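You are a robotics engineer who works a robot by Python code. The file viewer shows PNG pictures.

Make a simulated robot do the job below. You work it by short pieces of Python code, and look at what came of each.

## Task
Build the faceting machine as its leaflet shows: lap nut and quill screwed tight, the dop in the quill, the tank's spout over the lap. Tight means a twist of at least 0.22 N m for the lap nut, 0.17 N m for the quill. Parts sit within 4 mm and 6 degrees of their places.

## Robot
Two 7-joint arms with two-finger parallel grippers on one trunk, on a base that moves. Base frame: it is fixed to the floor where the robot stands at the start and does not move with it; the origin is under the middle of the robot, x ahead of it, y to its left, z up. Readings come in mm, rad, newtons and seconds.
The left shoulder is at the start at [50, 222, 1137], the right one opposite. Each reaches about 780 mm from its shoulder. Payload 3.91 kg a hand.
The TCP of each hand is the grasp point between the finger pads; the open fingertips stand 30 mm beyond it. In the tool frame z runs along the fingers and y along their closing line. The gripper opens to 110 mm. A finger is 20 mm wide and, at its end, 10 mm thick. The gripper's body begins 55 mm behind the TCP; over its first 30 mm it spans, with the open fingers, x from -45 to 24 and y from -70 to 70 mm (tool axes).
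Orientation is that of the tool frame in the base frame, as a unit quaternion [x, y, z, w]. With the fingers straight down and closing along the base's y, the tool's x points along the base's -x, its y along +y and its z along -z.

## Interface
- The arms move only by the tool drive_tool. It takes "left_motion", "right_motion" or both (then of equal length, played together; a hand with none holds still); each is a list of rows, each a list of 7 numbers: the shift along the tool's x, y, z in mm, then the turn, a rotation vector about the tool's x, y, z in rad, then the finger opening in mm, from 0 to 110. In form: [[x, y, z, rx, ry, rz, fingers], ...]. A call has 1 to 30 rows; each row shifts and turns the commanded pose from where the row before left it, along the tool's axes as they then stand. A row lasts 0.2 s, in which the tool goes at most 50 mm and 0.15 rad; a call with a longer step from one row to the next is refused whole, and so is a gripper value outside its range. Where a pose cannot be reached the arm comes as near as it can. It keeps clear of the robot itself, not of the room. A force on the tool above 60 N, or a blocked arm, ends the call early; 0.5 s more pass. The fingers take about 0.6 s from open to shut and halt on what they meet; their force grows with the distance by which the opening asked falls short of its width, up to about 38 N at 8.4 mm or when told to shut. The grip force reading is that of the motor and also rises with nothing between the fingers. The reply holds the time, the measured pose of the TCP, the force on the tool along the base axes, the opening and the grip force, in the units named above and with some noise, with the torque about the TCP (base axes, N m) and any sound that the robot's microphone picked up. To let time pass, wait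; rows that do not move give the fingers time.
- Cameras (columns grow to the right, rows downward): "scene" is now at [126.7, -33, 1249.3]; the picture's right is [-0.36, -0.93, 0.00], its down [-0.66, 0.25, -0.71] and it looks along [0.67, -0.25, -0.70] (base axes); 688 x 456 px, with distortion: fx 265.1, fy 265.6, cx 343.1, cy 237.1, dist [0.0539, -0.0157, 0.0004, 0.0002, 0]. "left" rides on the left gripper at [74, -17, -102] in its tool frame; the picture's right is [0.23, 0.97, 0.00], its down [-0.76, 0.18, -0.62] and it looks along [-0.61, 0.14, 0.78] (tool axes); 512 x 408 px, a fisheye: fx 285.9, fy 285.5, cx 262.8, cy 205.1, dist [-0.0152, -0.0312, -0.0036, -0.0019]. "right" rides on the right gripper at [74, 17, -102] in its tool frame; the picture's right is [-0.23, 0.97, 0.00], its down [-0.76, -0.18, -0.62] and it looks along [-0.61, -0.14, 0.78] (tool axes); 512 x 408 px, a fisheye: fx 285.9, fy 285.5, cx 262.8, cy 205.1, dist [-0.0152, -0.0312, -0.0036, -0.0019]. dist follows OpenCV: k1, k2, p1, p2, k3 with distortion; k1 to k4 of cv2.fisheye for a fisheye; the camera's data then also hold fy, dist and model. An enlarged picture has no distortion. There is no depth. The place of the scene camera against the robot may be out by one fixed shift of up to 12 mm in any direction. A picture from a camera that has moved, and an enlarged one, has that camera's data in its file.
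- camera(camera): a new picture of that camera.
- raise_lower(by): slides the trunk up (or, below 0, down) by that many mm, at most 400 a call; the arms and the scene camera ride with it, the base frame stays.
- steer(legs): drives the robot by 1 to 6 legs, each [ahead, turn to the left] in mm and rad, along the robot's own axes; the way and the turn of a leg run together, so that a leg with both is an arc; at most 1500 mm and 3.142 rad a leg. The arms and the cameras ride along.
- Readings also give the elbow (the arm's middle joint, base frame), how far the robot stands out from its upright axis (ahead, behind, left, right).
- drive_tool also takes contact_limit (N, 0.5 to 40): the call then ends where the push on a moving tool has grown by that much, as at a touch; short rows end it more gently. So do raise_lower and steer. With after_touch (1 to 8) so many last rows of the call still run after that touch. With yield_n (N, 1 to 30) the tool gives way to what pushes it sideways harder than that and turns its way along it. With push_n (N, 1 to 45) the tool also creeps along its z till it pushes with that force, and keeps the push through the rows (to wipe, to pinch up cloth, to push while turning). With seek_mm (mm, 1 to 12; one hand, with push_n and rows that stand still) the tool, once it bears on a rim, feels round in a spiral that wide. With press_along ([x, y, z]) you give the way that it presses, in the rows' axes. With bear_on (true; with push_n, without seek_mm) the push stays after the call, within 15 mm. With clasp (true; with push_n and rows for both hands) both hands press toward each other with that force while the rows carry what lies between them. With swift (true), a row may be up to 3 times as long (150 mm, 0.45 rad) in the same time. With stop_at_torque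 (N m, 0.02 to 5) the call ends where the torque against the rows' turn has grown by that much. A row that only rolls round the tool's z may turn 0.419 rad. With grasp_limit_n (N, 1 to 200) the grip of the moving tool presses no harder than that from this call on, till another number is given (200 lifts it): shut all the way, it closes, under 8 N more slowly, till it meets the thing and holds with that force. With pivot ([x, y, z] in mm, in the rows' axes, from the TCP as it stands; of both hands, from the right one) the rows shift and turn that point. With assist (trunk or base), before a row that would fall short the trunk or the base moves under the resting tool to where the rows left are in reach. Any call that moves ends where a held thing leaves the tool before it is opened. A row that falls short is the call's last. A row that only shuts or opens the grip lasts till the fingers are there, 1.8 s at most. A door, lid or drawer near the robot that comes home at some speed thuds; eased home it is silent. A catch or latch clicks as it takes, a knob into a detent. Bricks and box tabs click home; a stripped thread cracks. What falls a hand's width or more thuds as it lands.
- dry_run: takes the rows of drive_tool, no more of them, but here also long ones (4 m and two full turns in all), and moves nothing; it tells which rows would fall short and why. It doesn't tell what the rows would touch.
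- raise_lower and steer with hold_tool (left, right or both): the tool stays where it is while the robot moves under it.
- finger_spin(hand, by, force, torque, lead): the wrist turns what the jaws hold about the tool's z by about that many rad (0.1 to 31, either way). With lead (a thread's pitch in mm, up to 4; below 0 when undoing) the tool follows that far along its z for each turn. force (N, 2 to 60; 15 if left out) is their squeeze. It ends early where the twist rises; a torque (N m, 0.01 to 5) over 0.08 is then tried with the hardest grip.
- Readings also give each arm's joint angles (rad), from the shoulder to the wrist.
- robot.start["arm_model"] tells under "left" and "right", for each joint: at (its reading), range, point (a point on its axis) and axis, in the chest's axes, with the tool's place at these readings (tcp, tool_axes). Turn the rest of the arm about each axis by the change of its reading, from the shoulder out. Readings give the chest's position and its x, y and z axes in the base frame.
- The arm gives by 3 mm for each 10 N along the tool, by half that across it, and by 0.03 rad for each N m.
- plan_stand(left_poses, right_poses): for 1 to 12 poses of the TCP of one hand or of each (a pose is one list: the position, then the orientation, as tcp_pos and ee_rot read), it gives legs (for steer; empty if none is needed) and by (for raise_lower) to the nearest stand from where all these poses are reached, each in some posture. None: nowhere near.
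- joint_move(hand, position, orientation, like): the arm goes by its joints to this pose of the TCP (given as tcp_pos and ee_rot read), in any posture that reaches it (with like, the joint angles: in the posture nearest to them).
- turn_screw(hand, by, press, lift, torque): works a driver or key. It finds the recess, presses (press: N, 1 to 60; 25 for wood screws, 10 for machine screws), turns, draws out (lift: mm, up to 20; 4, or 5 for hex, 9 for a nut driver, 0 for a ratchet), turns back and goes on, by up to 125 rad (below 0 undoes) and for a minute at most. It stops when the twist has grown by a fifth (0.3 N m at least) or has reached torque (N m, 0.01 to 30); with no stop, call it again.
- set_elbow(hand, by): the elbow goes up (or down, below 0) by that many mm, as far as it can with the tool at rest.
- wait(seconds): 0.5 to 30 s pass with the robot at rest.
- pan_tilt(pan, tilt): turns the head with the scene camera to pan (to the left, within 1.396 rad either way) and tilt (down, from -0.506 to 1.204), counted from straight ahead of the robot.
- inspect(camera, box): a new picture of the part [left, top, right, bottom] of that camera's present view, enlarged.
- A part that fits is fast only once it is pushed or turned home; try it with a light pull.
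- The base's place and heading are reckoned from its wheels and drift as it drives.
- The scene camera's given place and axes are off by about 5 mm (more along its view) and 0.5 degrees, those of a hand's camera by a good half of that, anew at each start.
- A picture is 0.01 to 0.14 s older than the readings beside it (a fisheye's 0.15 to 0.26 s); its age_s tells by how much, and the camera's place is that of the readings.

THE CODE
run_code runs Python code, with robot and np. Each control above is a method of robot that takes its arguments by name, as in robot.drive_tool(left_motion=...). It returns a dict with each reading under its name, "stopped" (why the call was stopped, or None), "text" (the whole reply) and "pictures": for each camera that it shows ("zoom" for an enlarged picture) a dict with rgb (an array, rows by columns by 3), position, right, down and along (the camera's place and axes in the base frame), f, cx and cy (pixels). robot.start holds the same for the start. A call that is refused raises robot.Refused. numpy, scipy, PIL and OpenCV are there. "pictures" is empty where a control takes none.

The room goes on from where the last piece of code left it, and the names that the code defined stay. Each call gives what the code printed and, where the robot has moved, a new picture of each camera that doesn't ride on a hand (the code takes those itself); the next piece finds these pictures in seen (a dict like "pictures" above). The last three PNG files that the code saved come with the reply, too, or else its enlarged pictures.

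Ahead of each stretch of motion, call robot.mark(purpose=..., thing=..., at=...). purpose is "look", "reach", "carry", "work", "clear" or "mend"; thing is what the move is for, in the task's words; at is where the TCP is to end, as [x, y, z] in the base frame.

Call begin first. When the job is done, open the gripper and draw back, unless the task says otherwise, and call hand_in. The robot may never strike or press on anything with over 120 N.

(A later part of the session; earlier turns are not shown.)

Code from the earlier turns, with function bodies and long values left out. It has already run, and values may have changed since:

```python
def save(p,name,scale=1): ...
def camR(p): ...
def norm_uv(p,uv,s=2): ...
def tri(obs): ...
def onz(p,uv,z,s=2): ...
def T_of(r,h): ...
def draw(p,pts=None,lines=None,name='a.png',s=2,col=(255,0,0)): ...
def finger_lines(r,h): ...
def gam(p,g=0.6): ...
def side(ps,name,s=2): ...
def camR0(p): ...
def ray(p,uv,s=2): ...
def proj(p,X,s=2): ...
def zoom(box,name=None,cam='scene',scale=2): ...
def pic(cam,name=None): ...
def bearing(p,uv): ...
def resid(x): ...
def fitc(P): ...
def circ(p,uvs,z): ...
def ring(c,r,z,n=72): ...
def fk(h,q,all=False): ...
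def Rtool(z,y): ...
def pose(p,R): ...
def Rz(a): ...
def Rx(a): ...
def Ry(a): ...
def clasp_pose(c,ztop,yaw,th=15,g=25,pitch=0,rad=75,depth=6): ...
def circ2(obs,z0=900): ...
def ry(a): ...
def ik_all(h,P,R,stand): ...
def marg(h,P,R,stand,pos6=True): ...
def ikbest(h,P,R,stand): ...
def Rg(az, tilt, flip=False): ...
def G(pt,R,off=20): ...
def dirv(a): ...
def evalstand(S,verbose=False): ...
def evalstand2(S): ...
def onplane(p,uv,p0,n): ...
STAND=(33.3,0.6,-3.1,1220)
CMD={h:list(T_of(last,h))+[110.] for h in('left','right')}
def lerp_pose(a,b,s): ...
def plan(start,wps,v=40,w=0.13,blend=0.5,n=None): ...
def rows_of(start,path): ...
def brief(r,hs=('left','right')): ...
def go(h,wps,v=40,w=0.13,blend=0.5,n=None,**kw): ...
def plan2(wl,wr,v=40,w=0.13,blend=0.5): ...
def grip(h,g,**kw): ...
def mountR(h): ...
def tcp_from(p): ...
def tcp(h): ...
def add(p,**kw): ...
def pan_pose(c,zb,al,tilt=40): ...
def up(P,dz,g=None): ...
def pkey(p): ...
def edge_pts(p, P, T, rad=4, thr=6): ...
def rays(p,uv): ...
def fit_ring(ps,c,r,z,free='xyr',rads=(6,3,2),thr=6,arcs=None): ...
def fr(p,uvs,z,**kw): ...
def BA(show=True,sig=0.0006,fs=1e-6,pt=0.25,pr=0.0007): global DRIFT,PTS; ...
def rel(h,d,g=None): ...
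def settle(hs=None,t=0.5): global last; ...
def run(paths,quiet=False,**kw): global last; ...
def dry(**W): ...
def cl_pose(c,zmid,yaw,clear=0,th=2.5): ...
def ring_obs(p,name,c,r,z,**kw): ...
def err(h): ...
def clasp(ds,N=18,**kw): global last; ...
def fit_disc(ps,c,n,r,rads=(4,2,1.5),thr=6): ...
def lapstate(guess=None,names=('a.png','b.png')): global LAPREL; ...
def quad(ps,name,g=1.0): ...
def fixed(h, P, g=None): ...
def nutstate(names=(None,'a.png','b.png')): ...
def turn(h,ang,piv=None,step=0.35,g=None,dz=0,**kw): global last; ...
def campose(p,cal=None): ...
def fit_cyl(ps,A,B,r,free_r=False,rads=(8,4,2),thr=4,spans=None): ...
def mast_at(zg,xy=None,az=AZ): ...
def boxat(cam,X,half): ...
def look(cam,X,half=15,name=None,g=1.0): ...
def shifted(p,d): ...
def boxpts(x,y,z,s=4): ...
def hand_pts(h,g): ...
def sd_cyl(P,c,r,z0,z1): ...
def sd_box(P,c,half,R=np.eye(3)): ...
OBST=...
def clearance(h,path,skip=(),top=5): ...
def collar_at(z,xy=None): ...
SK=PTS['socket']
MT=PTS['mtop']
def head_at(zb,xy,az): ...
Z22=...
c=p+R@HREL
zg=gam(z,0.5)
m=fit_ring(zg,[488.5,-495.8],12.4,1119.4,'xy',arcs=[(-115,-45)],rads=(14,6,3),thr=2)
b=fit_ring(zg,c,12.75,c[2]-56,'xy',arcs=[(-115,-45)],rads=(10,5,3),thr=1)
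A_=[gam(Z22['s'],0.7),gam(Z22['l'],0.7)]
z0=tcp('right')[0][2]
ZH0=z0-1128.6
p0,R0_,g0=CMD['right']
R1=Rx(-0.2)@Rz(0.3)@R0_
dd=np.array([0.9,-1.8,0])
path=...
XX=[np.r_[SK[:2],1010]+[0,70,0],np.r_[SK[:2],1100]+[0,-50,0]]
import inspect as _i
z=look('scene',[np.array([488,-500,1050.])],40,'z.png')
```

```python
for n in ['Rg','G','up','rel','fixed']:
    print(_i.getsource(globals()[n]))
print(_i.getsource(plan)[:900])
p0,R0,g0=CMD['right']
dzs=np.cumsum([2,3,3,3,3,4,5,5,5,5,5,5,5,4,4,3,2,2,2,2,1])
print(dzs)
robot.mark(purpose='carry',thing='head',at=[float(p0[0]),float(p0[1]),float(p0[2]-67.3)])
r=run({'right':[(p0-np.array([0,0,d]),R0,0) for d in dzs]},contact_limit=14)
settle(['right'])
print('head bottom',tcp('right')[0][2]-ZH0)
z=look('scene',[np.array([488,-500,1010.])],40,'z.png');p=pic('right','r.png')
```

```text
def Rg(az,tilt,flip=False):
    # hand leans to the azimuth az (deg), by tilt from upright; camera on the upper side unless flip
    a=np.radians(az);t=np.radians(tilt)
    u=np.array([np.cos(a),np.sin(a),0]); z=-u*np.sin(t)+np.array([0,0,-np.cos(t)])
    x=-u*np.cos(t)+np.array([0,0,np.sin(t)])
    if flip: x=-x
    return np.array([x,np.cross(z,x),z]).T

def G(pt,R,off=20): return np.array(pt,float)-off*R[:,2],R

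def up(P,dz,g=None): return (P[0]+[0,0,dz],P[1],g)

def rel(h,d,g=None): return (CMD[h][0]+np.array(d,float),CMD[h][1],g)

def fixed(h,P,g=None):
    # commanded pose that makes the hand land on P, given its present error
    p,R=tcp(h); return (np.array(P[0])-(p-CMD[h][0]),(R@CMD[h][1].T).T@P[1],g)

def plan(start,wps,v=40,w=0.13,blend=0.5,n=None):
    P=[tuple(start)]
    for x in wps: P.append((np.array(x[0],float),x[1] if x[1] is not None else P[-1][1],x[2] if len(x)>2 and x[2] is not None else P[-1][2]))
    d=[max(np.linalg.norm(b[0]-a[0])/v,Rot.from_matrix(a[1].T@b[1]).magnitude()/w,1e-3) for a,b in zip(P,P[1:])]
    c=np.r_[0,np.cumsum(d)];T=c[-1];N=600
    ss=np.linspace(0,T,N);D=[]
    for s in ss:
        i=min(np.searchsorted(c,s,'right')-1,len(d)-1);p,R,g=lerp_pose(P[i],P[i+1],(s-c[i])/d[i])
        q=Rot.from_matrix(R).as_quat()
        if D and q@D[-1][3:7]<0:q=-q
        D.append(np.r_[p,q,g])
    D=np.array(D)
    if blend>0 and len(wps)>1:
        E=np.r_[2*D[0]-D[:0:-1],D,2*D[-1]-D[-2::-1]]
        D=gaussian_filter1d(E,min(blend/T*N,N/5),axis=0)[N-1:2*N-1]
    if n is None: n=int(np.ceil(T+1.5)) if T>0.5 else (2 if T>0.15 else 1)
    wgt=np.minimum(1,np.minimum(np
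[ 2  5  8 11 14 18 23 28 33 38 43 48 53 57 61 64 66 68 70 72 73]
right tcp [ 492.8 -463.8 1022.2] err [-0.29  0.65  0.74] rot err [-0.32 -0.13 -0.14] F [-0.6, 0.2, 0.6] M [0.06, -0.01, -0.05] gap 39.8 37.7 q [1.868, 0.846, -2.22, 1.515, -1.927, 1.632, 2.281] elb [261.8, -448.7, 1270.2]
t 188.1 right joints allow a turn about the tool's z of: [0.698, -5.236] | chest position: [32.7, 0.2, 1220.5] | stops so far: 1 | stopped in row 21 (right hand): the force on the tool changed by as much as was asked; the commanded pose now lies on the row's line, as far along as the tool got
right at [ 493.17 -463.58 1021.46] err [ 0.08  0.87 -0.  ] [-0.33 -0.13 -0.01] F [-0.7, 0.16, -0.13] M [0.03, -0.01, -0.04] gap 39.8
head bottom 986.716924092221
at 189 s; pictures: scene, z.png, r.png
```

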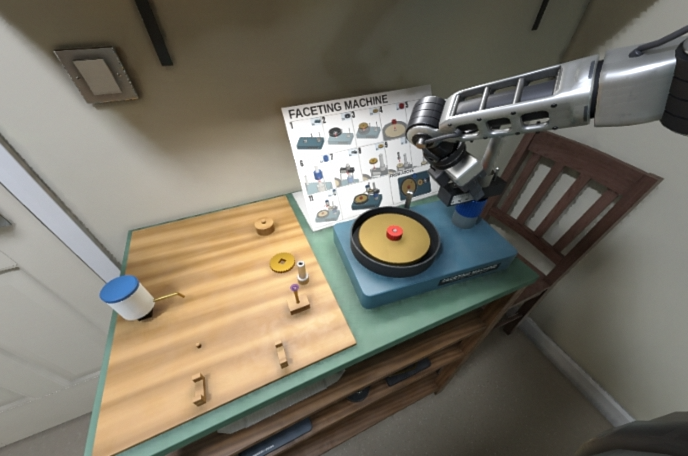

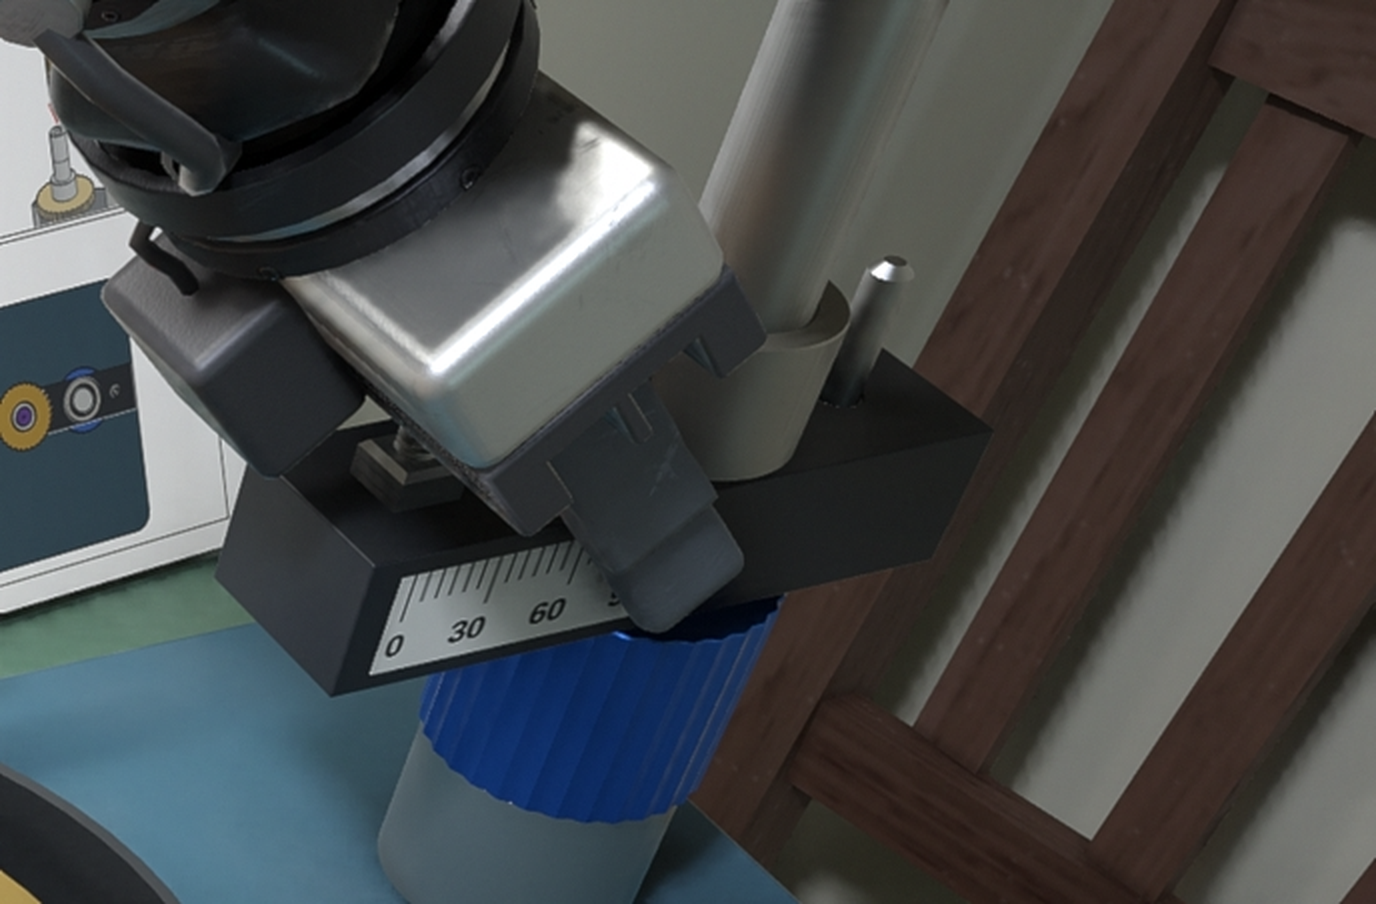

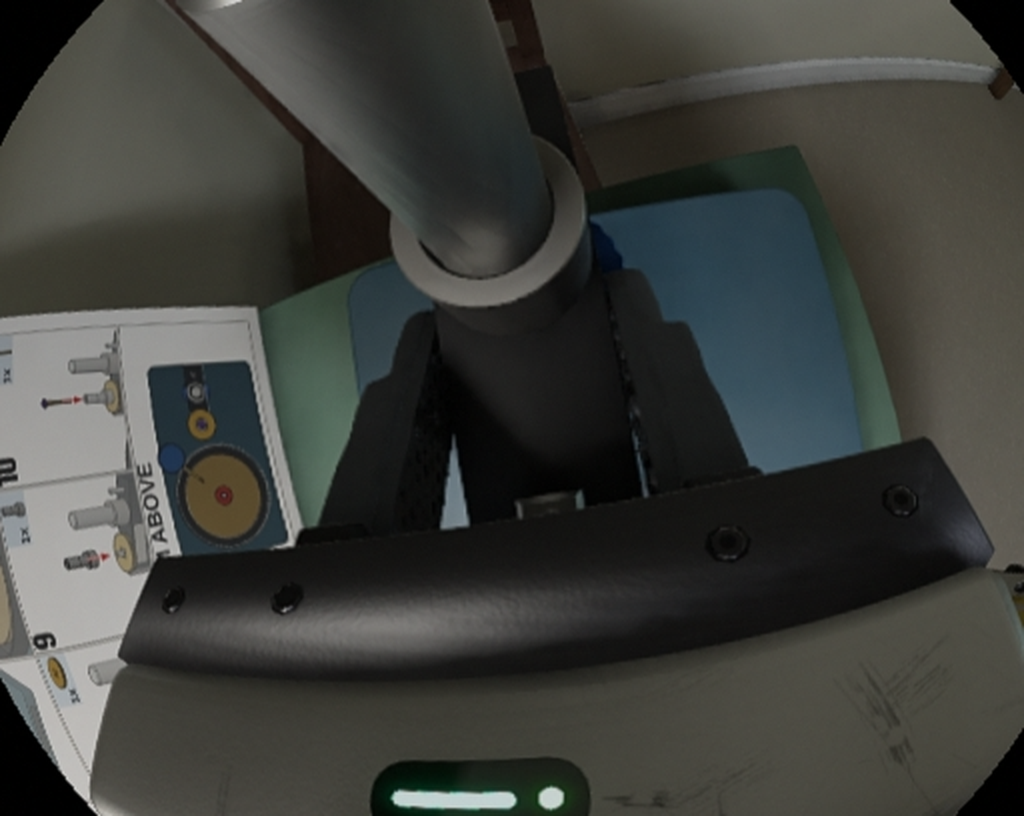

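```python
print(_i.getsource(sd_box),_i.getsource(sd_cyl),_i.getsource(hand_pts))
for k in ['head','sleeve','stud']: OBST.pop(k,None)
HY=84.2
ST=np.r_[np.array(MT[:2])+62*dirv(HY)[:2]]
print(ST,MT)
HC=np.array(MT[:2])+14*dirv(HY)[:2]
def sd_obox(P,c,half,yaw):
    Q=(P-np.array(c))@Rz(yaw)
    return sd_box(Q,[0,0,0],half)
OBST['head']=lambda P:sd_obox(P,[HC[0],HC[1],1001],[68,20,14.3],HY)
OBST['sleeve']=lambda P:sd_cyl(P,MT[:2],19,1015,1043.5)
OBST['stud']=lambda P:np.minimum(sd_cyl(P,ST,4.5,1015,1038),sd_cyl(P,ST,9.5,1015,1023))
GC=np.array([579.8,-65.3])
for paz,d in [(43,41),(60,41),(80,41),(100,41),(133,-49),(150,-49),(165,-49),(180,-49),(195,-49),(223,-49),(223,-139),(240,-139)]:
    for tilt in (10,20,30):
        R1=Rg(paz,tilt);R2=Rg(paz+d,tilt)
        P1=G([*GC,865.5],R1,25);P2=G([*ST,1021.5],R2,25)
        b1=ikbest('right',*P1,STAND);b2=ikbest('right',*P2,STAND)
        print(paz,paz+d,tilt,None if b1 is None else (round(b1[1],2),np.round(b1[0][6],2)),None if b2 is None else (round(b2[1],2),np.round(b2[0][6],2)),clearance('right',[(*P1,72)],skip=('gear','board'),top=1),clearance('right',[(*P2,68)],skip=('gear','head','stud'),top=2))
z=look('left',[np.array([490,-480,1000.])],22,'z.png',0.8)
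```

```text
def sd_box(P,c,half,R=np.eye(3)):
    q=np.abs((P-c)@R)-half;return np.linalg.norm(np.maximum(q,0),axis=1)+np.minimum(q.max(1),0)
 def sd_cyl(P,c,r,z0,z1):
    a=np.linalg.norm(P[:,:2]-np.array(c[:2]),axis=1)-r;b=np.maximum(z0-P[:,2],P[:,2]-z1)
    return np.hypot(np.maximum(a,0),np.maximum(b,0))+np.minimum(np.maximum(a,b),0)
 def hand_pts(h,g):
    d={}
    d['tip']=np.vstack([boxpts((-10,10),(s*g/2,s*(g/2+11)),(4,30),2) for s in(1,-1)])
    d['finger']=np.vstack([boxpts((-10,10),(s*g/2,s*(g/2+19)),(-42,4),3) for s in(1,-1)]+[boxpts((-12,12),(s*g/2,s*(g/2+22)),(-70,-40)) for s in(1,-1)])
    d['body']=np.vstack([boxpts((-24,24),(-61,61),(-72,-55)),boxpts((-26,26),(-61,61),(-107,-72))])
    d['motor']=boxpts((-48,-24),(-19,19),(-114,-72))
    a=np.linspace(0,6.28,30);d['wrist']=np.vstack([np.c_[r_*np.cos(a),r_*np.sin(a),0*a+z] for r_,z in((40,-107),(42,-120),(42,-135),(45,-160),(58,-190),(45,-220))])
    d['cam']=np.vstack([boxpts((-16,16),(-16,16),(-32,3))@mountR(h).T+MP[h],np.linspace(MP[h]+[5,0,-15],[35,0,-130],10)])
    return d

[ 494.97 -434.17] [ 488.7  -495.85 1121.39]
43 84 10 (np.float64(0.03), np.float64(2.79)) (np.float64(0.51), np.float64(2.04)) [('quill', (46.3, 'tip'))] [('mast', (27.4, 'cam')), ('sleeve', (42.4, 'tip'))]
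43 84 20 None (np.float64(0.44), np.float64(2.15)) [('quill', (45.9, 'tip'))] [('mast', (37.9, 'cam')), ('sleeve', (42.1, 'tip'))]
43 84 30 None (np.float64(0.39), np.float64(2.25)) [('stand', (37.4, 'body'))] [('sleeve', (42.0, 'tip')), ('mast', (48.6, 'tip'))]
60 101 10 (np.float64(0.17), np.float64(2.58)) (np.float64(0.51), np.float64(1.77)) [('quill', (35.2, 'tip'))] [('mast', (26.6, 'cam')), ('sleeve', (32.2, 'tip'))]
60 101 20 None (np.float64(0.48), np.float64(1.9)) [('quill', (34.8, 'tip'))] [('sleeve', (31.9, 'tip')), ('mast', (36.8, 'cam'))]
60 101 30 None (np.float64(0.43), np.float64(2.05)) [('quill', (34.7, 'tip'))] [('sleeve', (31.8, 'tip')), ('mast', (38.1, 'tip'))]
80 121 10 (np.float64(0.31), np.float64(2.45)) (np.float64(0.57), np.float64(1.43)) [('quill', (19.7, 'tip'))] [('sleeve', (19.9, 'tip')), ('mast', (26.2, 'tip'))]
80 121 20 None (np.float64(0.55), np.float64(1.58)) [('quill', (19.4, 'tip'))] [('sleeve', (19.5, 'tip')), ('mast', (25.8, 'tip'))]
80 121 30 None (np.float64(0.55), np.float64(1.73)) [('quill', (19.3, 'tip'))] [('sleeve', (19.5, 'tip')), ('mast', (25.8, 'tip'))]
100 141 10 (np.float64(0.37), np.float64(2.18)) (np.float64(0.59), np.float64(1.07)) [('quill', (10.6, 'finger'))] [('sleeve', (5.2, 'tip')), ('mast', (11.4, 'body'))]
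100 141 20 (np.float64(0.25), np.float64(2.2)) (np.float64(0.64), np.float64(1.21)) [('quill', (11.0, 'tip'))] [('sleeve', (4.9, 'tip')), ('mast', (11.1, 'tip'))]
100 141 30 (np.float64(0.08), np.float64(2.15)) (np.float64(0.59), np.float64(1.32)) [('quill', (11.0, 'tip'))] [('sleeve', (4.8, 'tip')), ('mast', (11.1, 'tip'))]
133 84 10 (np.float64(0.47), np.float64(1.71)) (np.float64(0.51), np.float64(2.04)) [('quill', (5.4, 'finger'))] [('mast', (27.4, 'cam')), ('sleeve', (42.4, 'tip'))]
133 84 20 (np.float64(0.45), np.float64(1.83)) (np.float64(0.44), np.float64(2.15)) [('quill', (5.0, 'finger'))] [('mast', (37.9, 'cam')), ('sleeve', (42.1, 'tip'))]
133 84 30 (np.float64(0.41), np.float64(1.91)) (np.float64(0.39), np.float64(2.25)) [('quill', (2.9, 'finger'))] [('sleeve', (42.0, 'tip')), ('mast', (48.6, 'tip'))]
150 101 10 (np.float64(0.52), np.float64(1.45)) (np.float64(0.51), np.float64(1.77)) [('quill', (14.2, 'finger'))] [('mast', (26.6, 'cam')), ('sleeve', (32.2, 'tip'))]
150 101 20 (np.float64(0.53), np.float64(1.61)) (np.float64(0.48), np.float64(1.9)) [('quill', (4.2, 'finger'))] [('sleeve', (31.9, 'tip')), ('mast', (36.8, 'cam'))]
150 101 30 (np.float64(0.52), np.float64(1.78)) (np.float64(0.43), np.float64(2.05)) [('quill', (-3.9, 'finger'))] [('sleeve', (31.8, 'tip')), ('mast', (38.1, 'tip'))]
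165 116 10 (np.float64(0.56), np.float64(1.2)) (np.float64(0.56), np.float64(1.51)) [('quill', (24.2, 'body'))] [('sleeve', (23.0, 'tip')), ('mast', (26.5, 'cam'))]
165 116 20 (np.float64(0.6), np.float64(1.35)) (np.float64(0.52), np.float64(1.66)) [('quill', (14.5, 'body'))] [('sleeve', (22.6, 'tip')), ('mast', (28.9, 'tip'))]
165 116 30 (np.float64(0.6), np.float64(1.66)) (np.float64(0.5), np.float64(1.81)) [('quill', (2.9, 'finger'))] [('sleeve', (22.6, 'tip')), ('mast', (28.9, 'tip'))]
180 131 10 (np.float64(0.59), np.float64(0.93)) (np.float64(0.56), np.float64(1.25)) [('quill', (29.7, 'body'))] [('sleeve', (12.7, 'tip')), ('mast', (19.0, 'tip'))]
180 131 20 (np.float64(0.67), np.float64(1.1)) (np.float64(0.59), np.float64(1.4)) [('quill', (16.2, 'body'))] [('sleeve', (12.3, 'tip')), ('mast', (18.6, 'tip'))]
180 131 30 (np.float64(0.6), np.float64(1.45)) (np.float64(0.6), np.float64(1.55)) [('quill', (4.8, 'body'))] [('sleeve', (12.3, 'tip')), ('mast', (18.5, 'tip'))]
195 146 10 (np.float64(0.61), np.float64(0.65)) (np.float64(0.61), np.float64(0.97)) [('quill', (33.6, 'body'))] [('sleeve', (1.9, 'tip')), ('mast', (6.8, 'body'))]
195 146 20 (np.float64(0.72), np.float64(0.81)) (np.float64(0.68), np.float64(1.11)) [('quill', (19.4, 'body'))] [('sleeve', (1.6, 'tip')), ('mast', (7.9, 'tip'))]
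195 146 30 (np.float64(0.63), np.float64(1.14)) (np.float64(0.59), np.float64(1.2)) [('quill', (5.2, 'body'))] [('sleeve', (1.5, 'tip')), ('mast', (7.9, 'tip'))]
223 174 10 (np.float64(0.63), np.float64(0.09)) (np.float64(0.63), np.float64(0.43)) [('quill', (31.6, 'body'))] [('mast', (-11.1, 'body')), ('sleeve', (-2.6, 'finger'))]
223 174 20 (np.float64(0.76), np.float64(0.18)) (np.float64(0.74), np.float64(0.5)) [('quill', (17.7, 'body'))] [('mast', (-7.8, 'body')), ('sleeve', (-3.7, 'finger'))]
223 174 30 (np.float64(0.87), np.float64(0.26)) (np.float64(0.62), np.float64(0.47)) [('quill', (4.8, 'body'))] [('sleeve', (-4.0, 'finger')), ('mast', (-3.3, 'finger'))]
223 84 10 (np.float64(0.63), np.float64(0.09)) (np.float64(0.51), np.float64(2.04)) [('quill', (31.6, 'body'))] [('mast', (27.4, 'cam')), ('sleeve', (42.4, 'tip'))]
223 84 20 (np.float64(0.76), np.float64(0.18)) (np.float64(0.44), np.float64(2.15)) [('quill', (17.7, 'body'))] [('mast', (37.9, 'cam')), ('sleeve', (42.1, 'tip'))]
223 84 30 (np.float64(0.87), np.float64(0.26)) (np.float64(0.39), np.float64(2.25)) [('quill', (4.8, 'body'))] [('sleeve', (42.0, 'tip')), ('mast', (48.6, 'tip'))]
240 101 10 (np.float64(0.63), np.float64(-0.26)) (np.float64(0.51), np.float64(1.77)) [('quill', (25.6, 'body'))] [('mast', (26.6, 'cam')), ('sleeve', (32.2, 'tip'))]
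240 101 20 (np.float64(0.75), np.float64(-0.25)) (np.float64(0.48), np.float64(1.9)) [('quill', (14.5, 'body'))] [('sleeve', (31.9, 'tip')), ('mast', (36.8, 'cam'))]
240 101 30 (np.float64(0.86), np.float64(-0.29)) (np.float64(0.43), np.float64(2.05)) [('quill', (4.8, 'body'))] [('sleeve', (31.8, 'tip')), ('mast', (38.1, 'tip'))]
at 189 s; pictures: z.png
```

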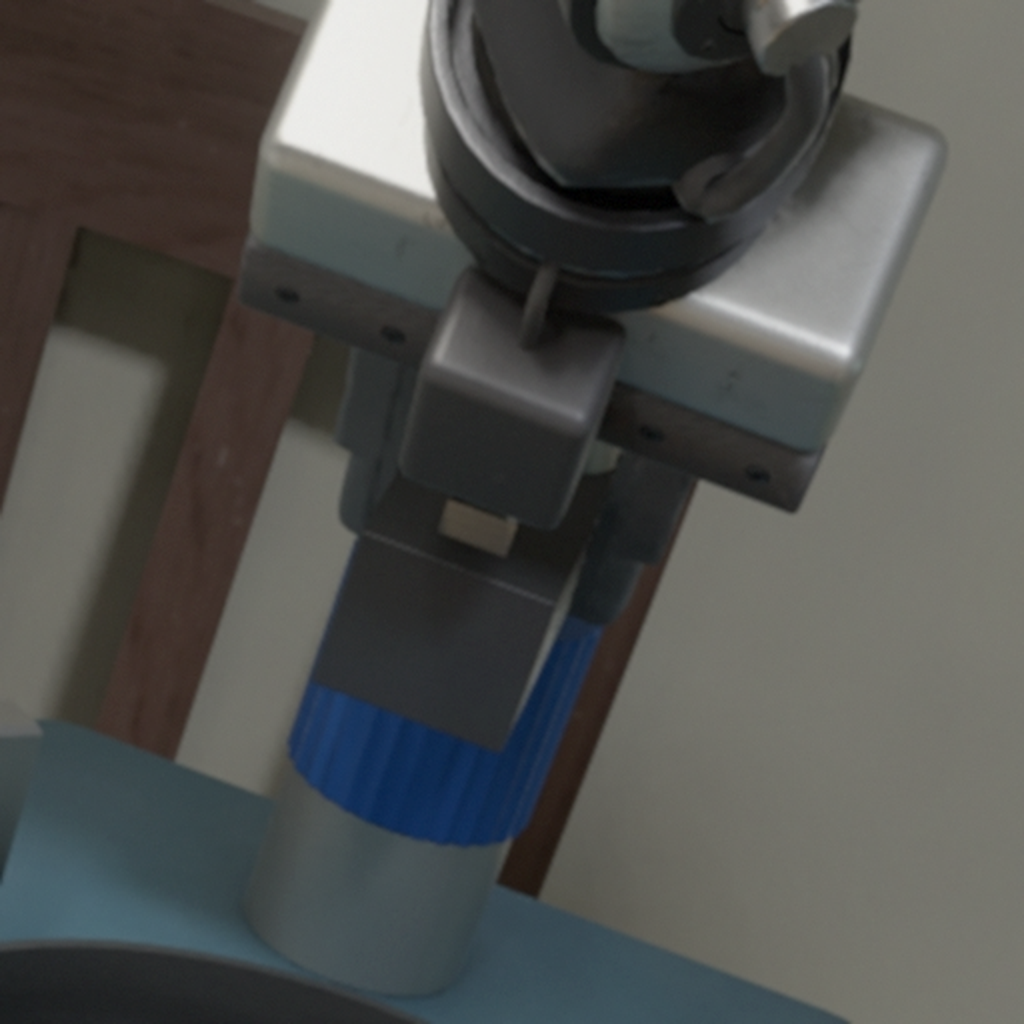

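```python
Rgear=Rg(165,10)
PG=G([*GC,866.8],Rgear,25)
print(PG[0],'lowest tip',(hand_pts('right',60)['tip']@Rgear.T+PG[0])[:,2].min())
p0,R0,_=CMD['right']
w1=(p0+np.r_[25*dirv(84)[:2],50],R0,56)
w2=(np.array([535,-250,1055.]),Rg(125,22),72)
w3=(PG[0]+[0,-5,95],Rgear,74)
w4=up(PG,35,74)
path=plan([p0,R0,52],[w1,w2,w3,w4],v=40,blend=0.8)
print(len(path),clearance('right',path))
print(dry(right=[w1,w2,w3,w4,(*PG,74)]))
cl=clearance('right',path[1:],skip=('head','stud','sleeve','collar'))
if cl[0][1][0]>10:
    robot.mark(purpose='clear',thing='head',at=[float(v) for v in w1[0]])
    grip('right',52,quiet=True)
    robot.mark(purpose='reach',thing='gear',at=[float(v) for v in PG[0]])
    run({'right':path})
    settle(['right'])
    zg=look('right',[np.r_[GC,867]],70,'zg.png')
    zh=look('scene',[np.r_[ST,1022]],14,'zh.png',0.8)
    zh2=look('scene',[np.array([488,-480,1010.])],45,'zh2.png',0.8)
```

```text
[575.61 -64.18 891.42] lowest tip 860.1394794582696
17 [('head', (5.1, 'tip')), ('sleeve', (8.2, 'tip')), ('mast', (14.4, 'tip')), ('collar', (18.7, 'tip')), ('stud', (19.5, 'tip'))]
every row is in reach
right tcp [576.1 -65.5 926.1] err [ 0.49 -1.32 -0.32] rot err [-0.06  0.06  0.  ] F [-0.4, 0.1, -0.1] M [0.01, -0.03, -0.01] gap 72.8 0.0 q [1.525, 0.145, -1.894, 1.147, -1.651, 1.196, 1.262] elb [365.7, -265.2, 1200.1]
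t 193.9 right joints allow a turn about the tool's z of: [1.745, -4.189] | chest position: [32.7, 0.2, 1220.5] | stops so far: 1
right at [576.24 -64.33 926.46] err [ 0.63 -0.16  0.04] [ 0.03 -0.06 -0.03] F [0.05, 0.05, -0.49] M [0.02, -0.02, 0.03] gap 72.8
at 194 s; pictures: scene, zg.png, zh.png, zh2.png
```

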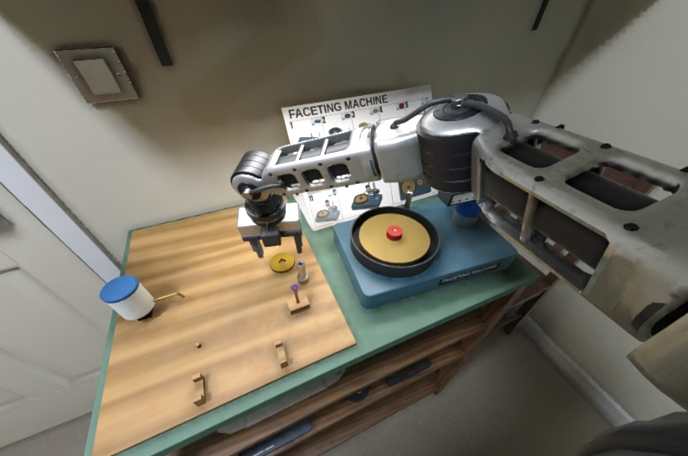

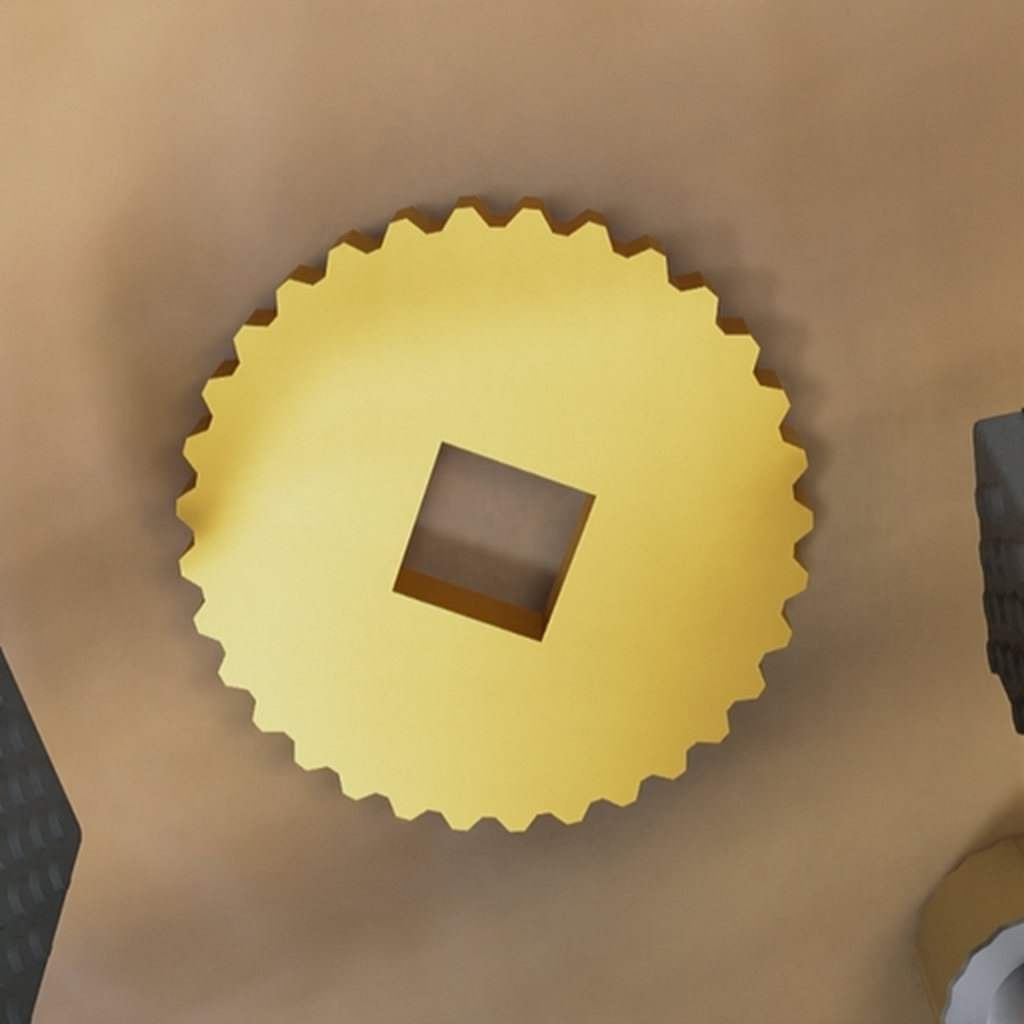

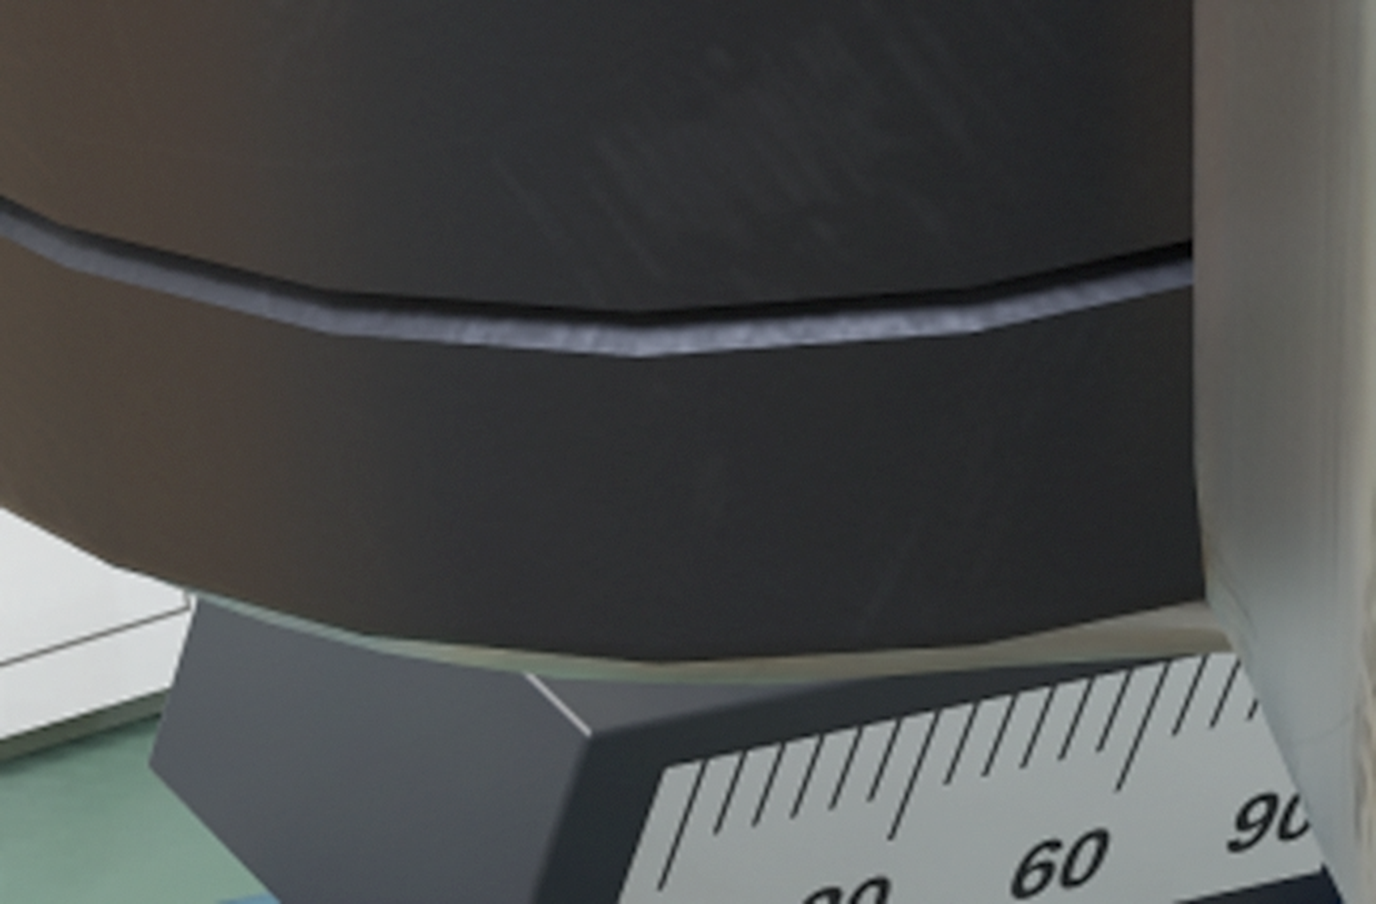

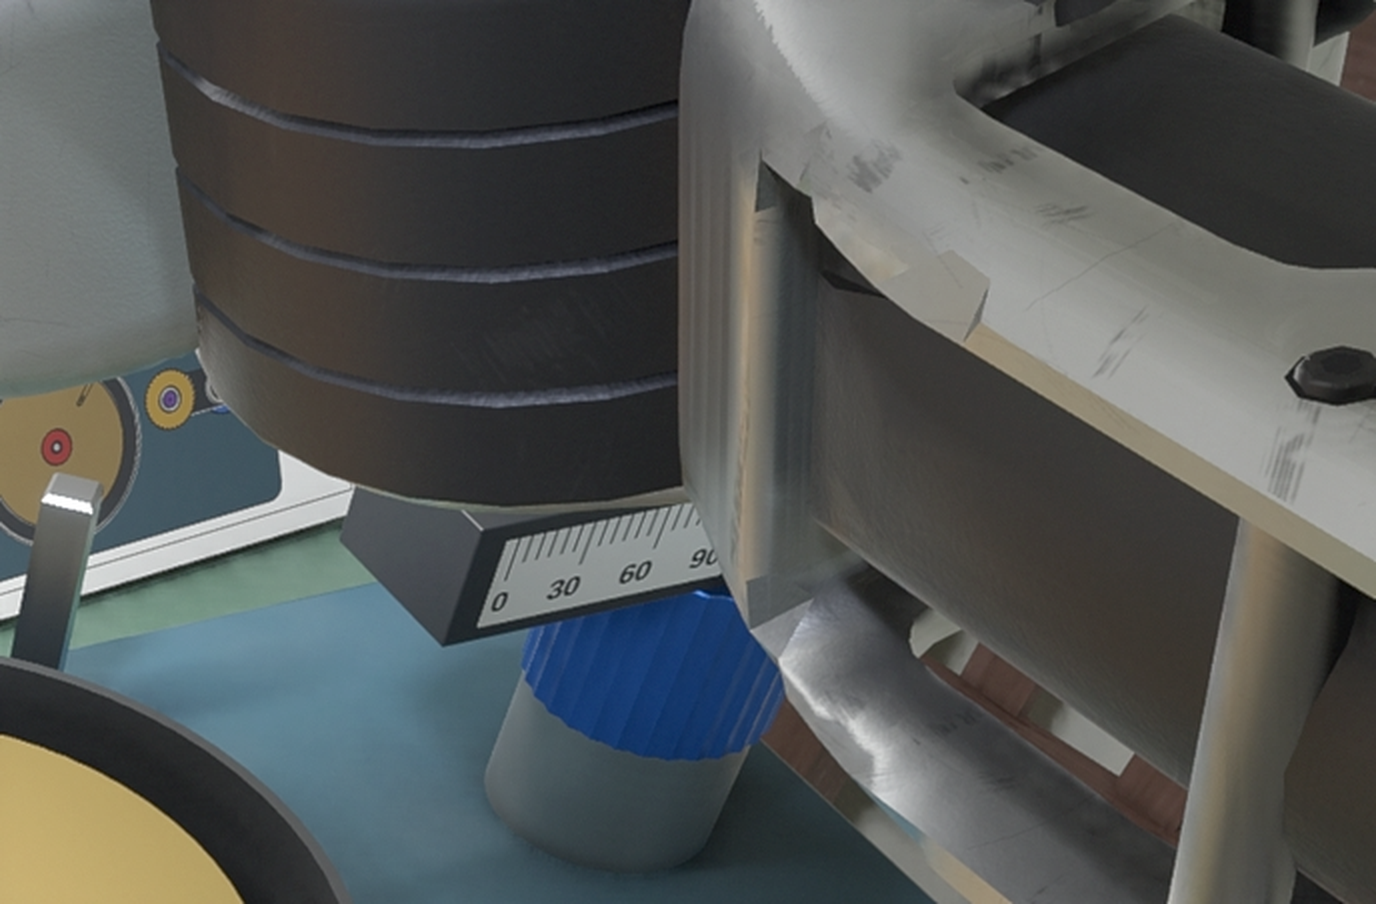

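```python
uv=[(442.5,441.5),(596,496),(542,641),(393,591)]
def sq(p,uv,z):
    C=np.array([onz(p,u,z) for u in uv]);c=C.mean(0)
    d=np.diff(np.r_[C,C[:1]],axis=0);a=np.degrees(np.arctan2(d[:,1],d[:,0]))%90
    return c,np.linalg.norm(d,axis=1),a
print(sq(zg,uv,867))
teeth=[(466,208),(531,209),(597,223),(658,251),(712,292),(756,342),(788,398),(807,458),(813,519),(807,581),(790,638),(762,691),(723,737),(678,776),(629,804),(575,823),(519,831),(461,830),(404,818),(351,795),(301,764),(257,724),(221,678),(195,625),(180,567),(177,507),(184,447),(204,388),(236,334),(281,286),(334,248),(397,222)]
T_=np.array([onz(zg,u,867) for u in teeth]);c=T_.mean(0);d=T_-c
print(c,np.linalg.norm(d,axis=1).mean(),np.linalg.norm(d,axis=1).std(),np.round(np.degrees(np.arctan2(d[:,1],d[:,0]))%11.25,1))
# thickness from the hole's lower corners
for top,bot in (((393,591),(401.5,569)),((542,641),(545,617))):
    X=onz(zg,top,867);zs=np.arange(855,866,0.1);e=[np.linalg.norm(proj(zg,[X[0],X[1],z])[0]-bot) for z in zs];print(zs[np.argmin(e)],min(e))
zq=look('right',[np.array([514.6,-95.1,890])],50,'zq.png')
zl=look('left',[np.r_[ST,1022]],16,'zl.png',0.8)
p=pic('right','r.png')
```

```text
(array([581.01, -64.45, 867.  ]), array([14.54, 14.47, 14.58, 14.58]), array([42.98, 43.4 , 43.41, 43.21]))
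[581.02 -64.39 867.  ] 28.904418540005302 0.06705909876171158 [10.4 10.8 10.9 11.  10.8 10.6 10.7 10.8 11.  10.8 11.  10.9 10.7 10.4 10.7 10.9 11.1 11.1 11.  10.9 10.7 10.5 10.6 10.7 10.7 10.8 11.  11.1  0.  11.1 11.2
 10.9]
860.2000000000012 3.0268172774737288
860.2000000000012 2.3896133766308427
at 194 s; pictures: zq.png, zl.png, r.png
```

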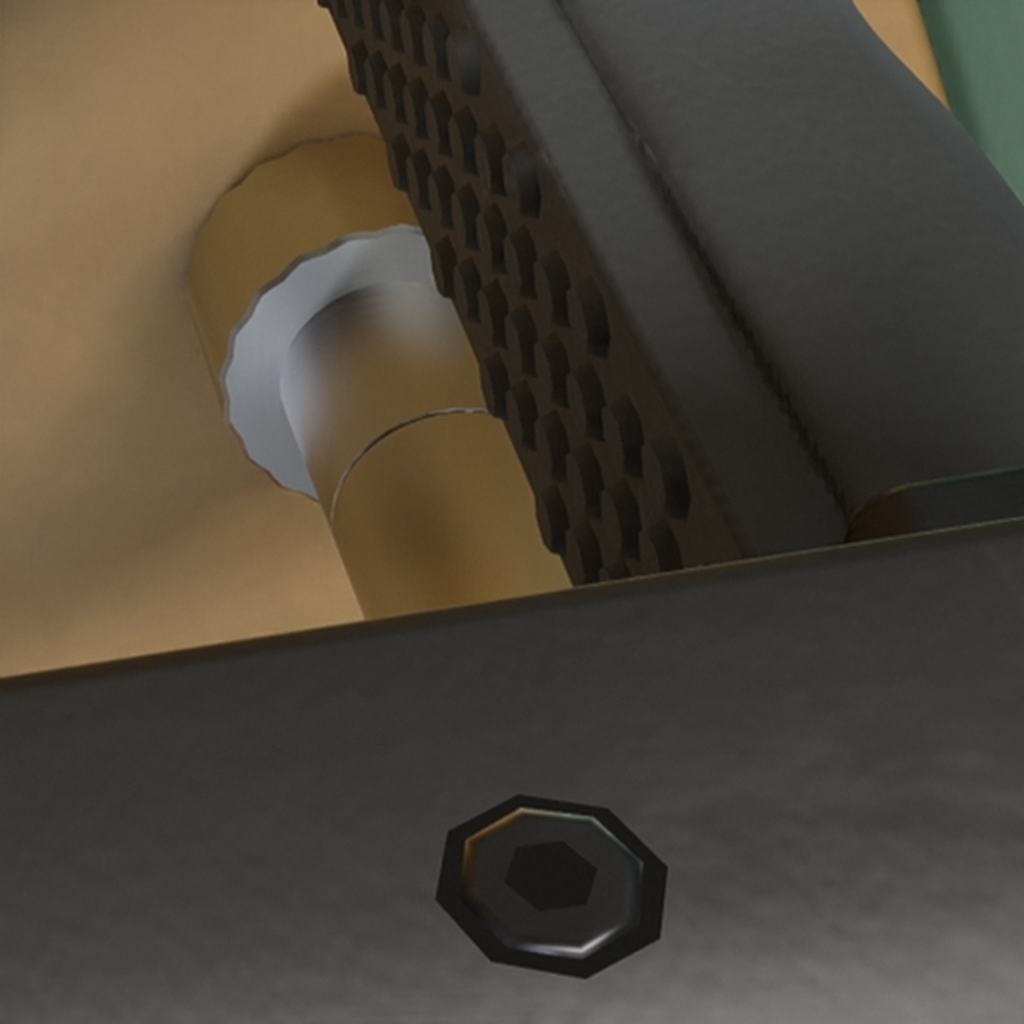

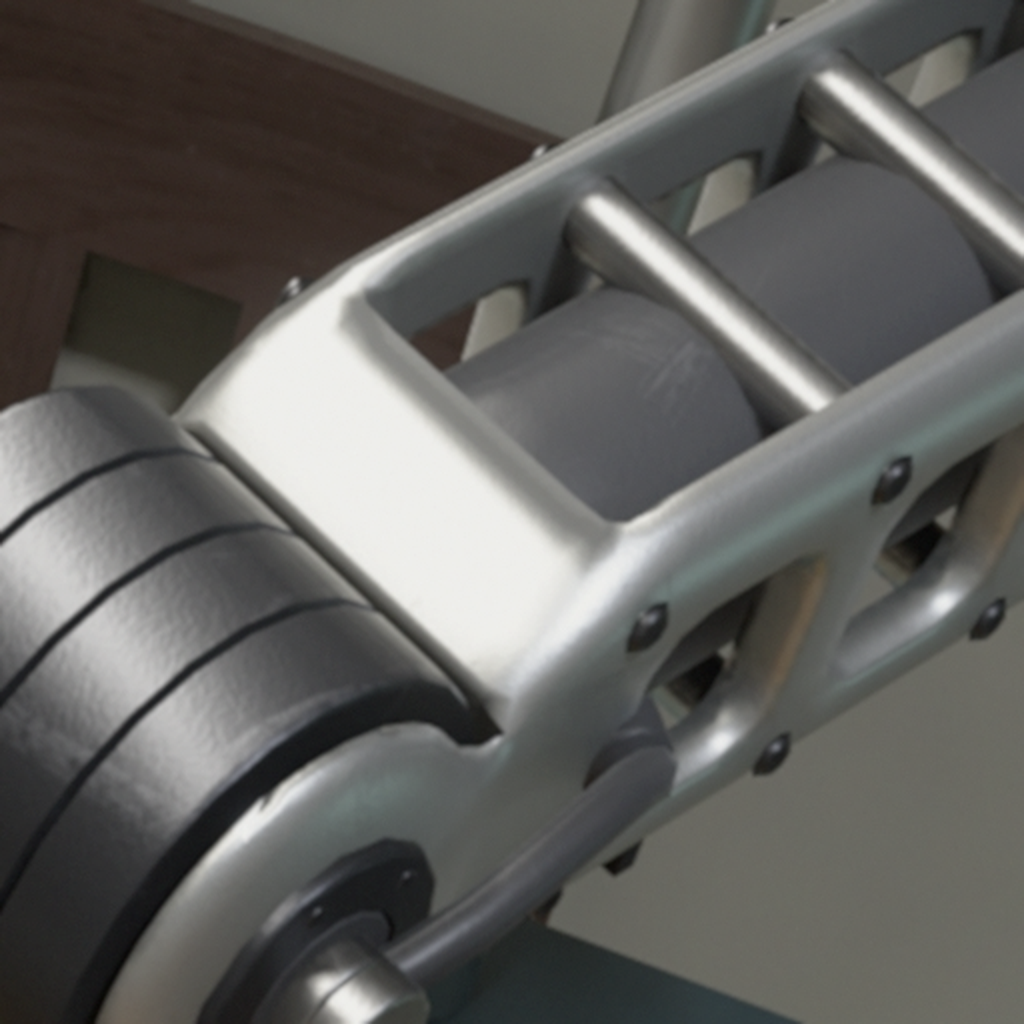

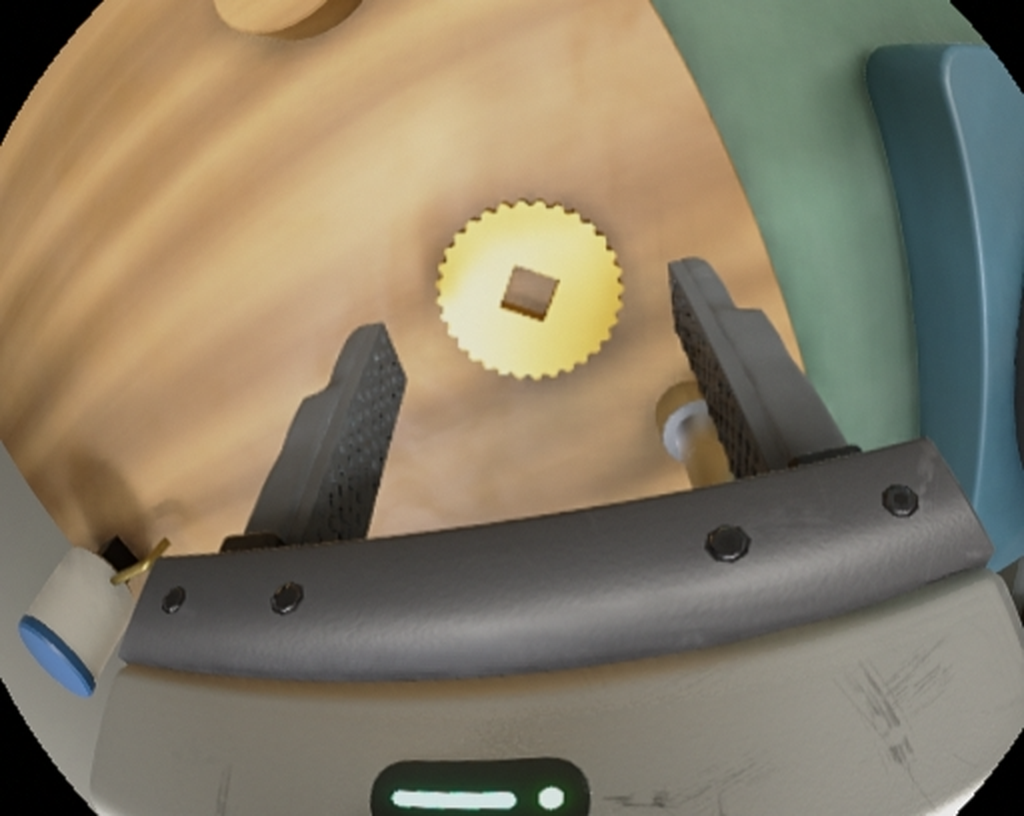

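```python
GC=np.array([580.8,-64.4])
Rgear=Rg(162.7,7)
PG=G([*GC,865],Rgear,26)
low=(hand_pts('right',60)['tip']@Rgear.T+PG[0])[:,2].min()
PG=(PG[0]+[0,0,860.3-low],Rgear);print(PG[0])
f=fixed('right',PG,70)
robot.mark(purpose='reach',thing='gear',at=[float(v) for v in PG[0]])
go('right',[f],v=8,contact_limit=8)
settle(['right'])
grip('right',0)
settle(['right'])
zg2=look('right',[np.r_[GC,867]],85,'zg.png')
zs_=look('scene',[np.r_[GC,870]],30,'zs.png')
```

```text
[577.77 -63.46 891.3 ]
right tcp [577.9 -65.9 891.7] err [ 0.76 -2.6   0.44] rot err [ 0.24 -0.28  0.11] F [0.6, 0.6, 0.3] M [0.02, -0.03, 0.0] gap 69.7 0.1 q [1.445, 0.101, -1.89, 1.019, -1.628, 1.173, 1.216] elb [364.3, -251.9, 1177.3]
t 196.3 right joints allow a turn about the tool's z of: [1.745, -4.189] | chest position: [32.8, 0.2, 1220.5] | stops so far: 1
right at [576.55 -64.34 890.97] err [-0.59 -1.04 -0.29] [ 0.14 -0.33  0.2 ] F [-0.05, 0.32, -0.14] M [0.01, -0.02, 0.0] gap 69.7
right tcp [578.2 -65.5 892. ] err [ 1.06 -2.2   0.74] rot err [ 0.09  0.2  -0.02] F [-0.4, -0.6, 0.8] M [0.04, -0.02, 0.02] gap 55.0 37.7 q [1.443, 0.094, -1.888, 1.004, -1.62, 1.183, 1.208] elb [364.1, -250.0, 1175.7]
t 197.9 left_mean force: [-0.09, 0.01, 0.07] | right_mean force: [0.06, 0.11, 0.06] | right joints allow a turn about the tool's z of: [1.745, -4.189] | chest position: [32.8, 0.2, 1220.5] | stops so far: 1
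right at [576.98 -63.64 891.73] err [-0.17 -0.34  0.47] [-0.09  0.1  -0.04] F [-0.13, 0.08, -0.09] M [0.02, -0.01, -0.01] gap 55.0
at 198 s; pictures: scene, zg.png, zs.png
```

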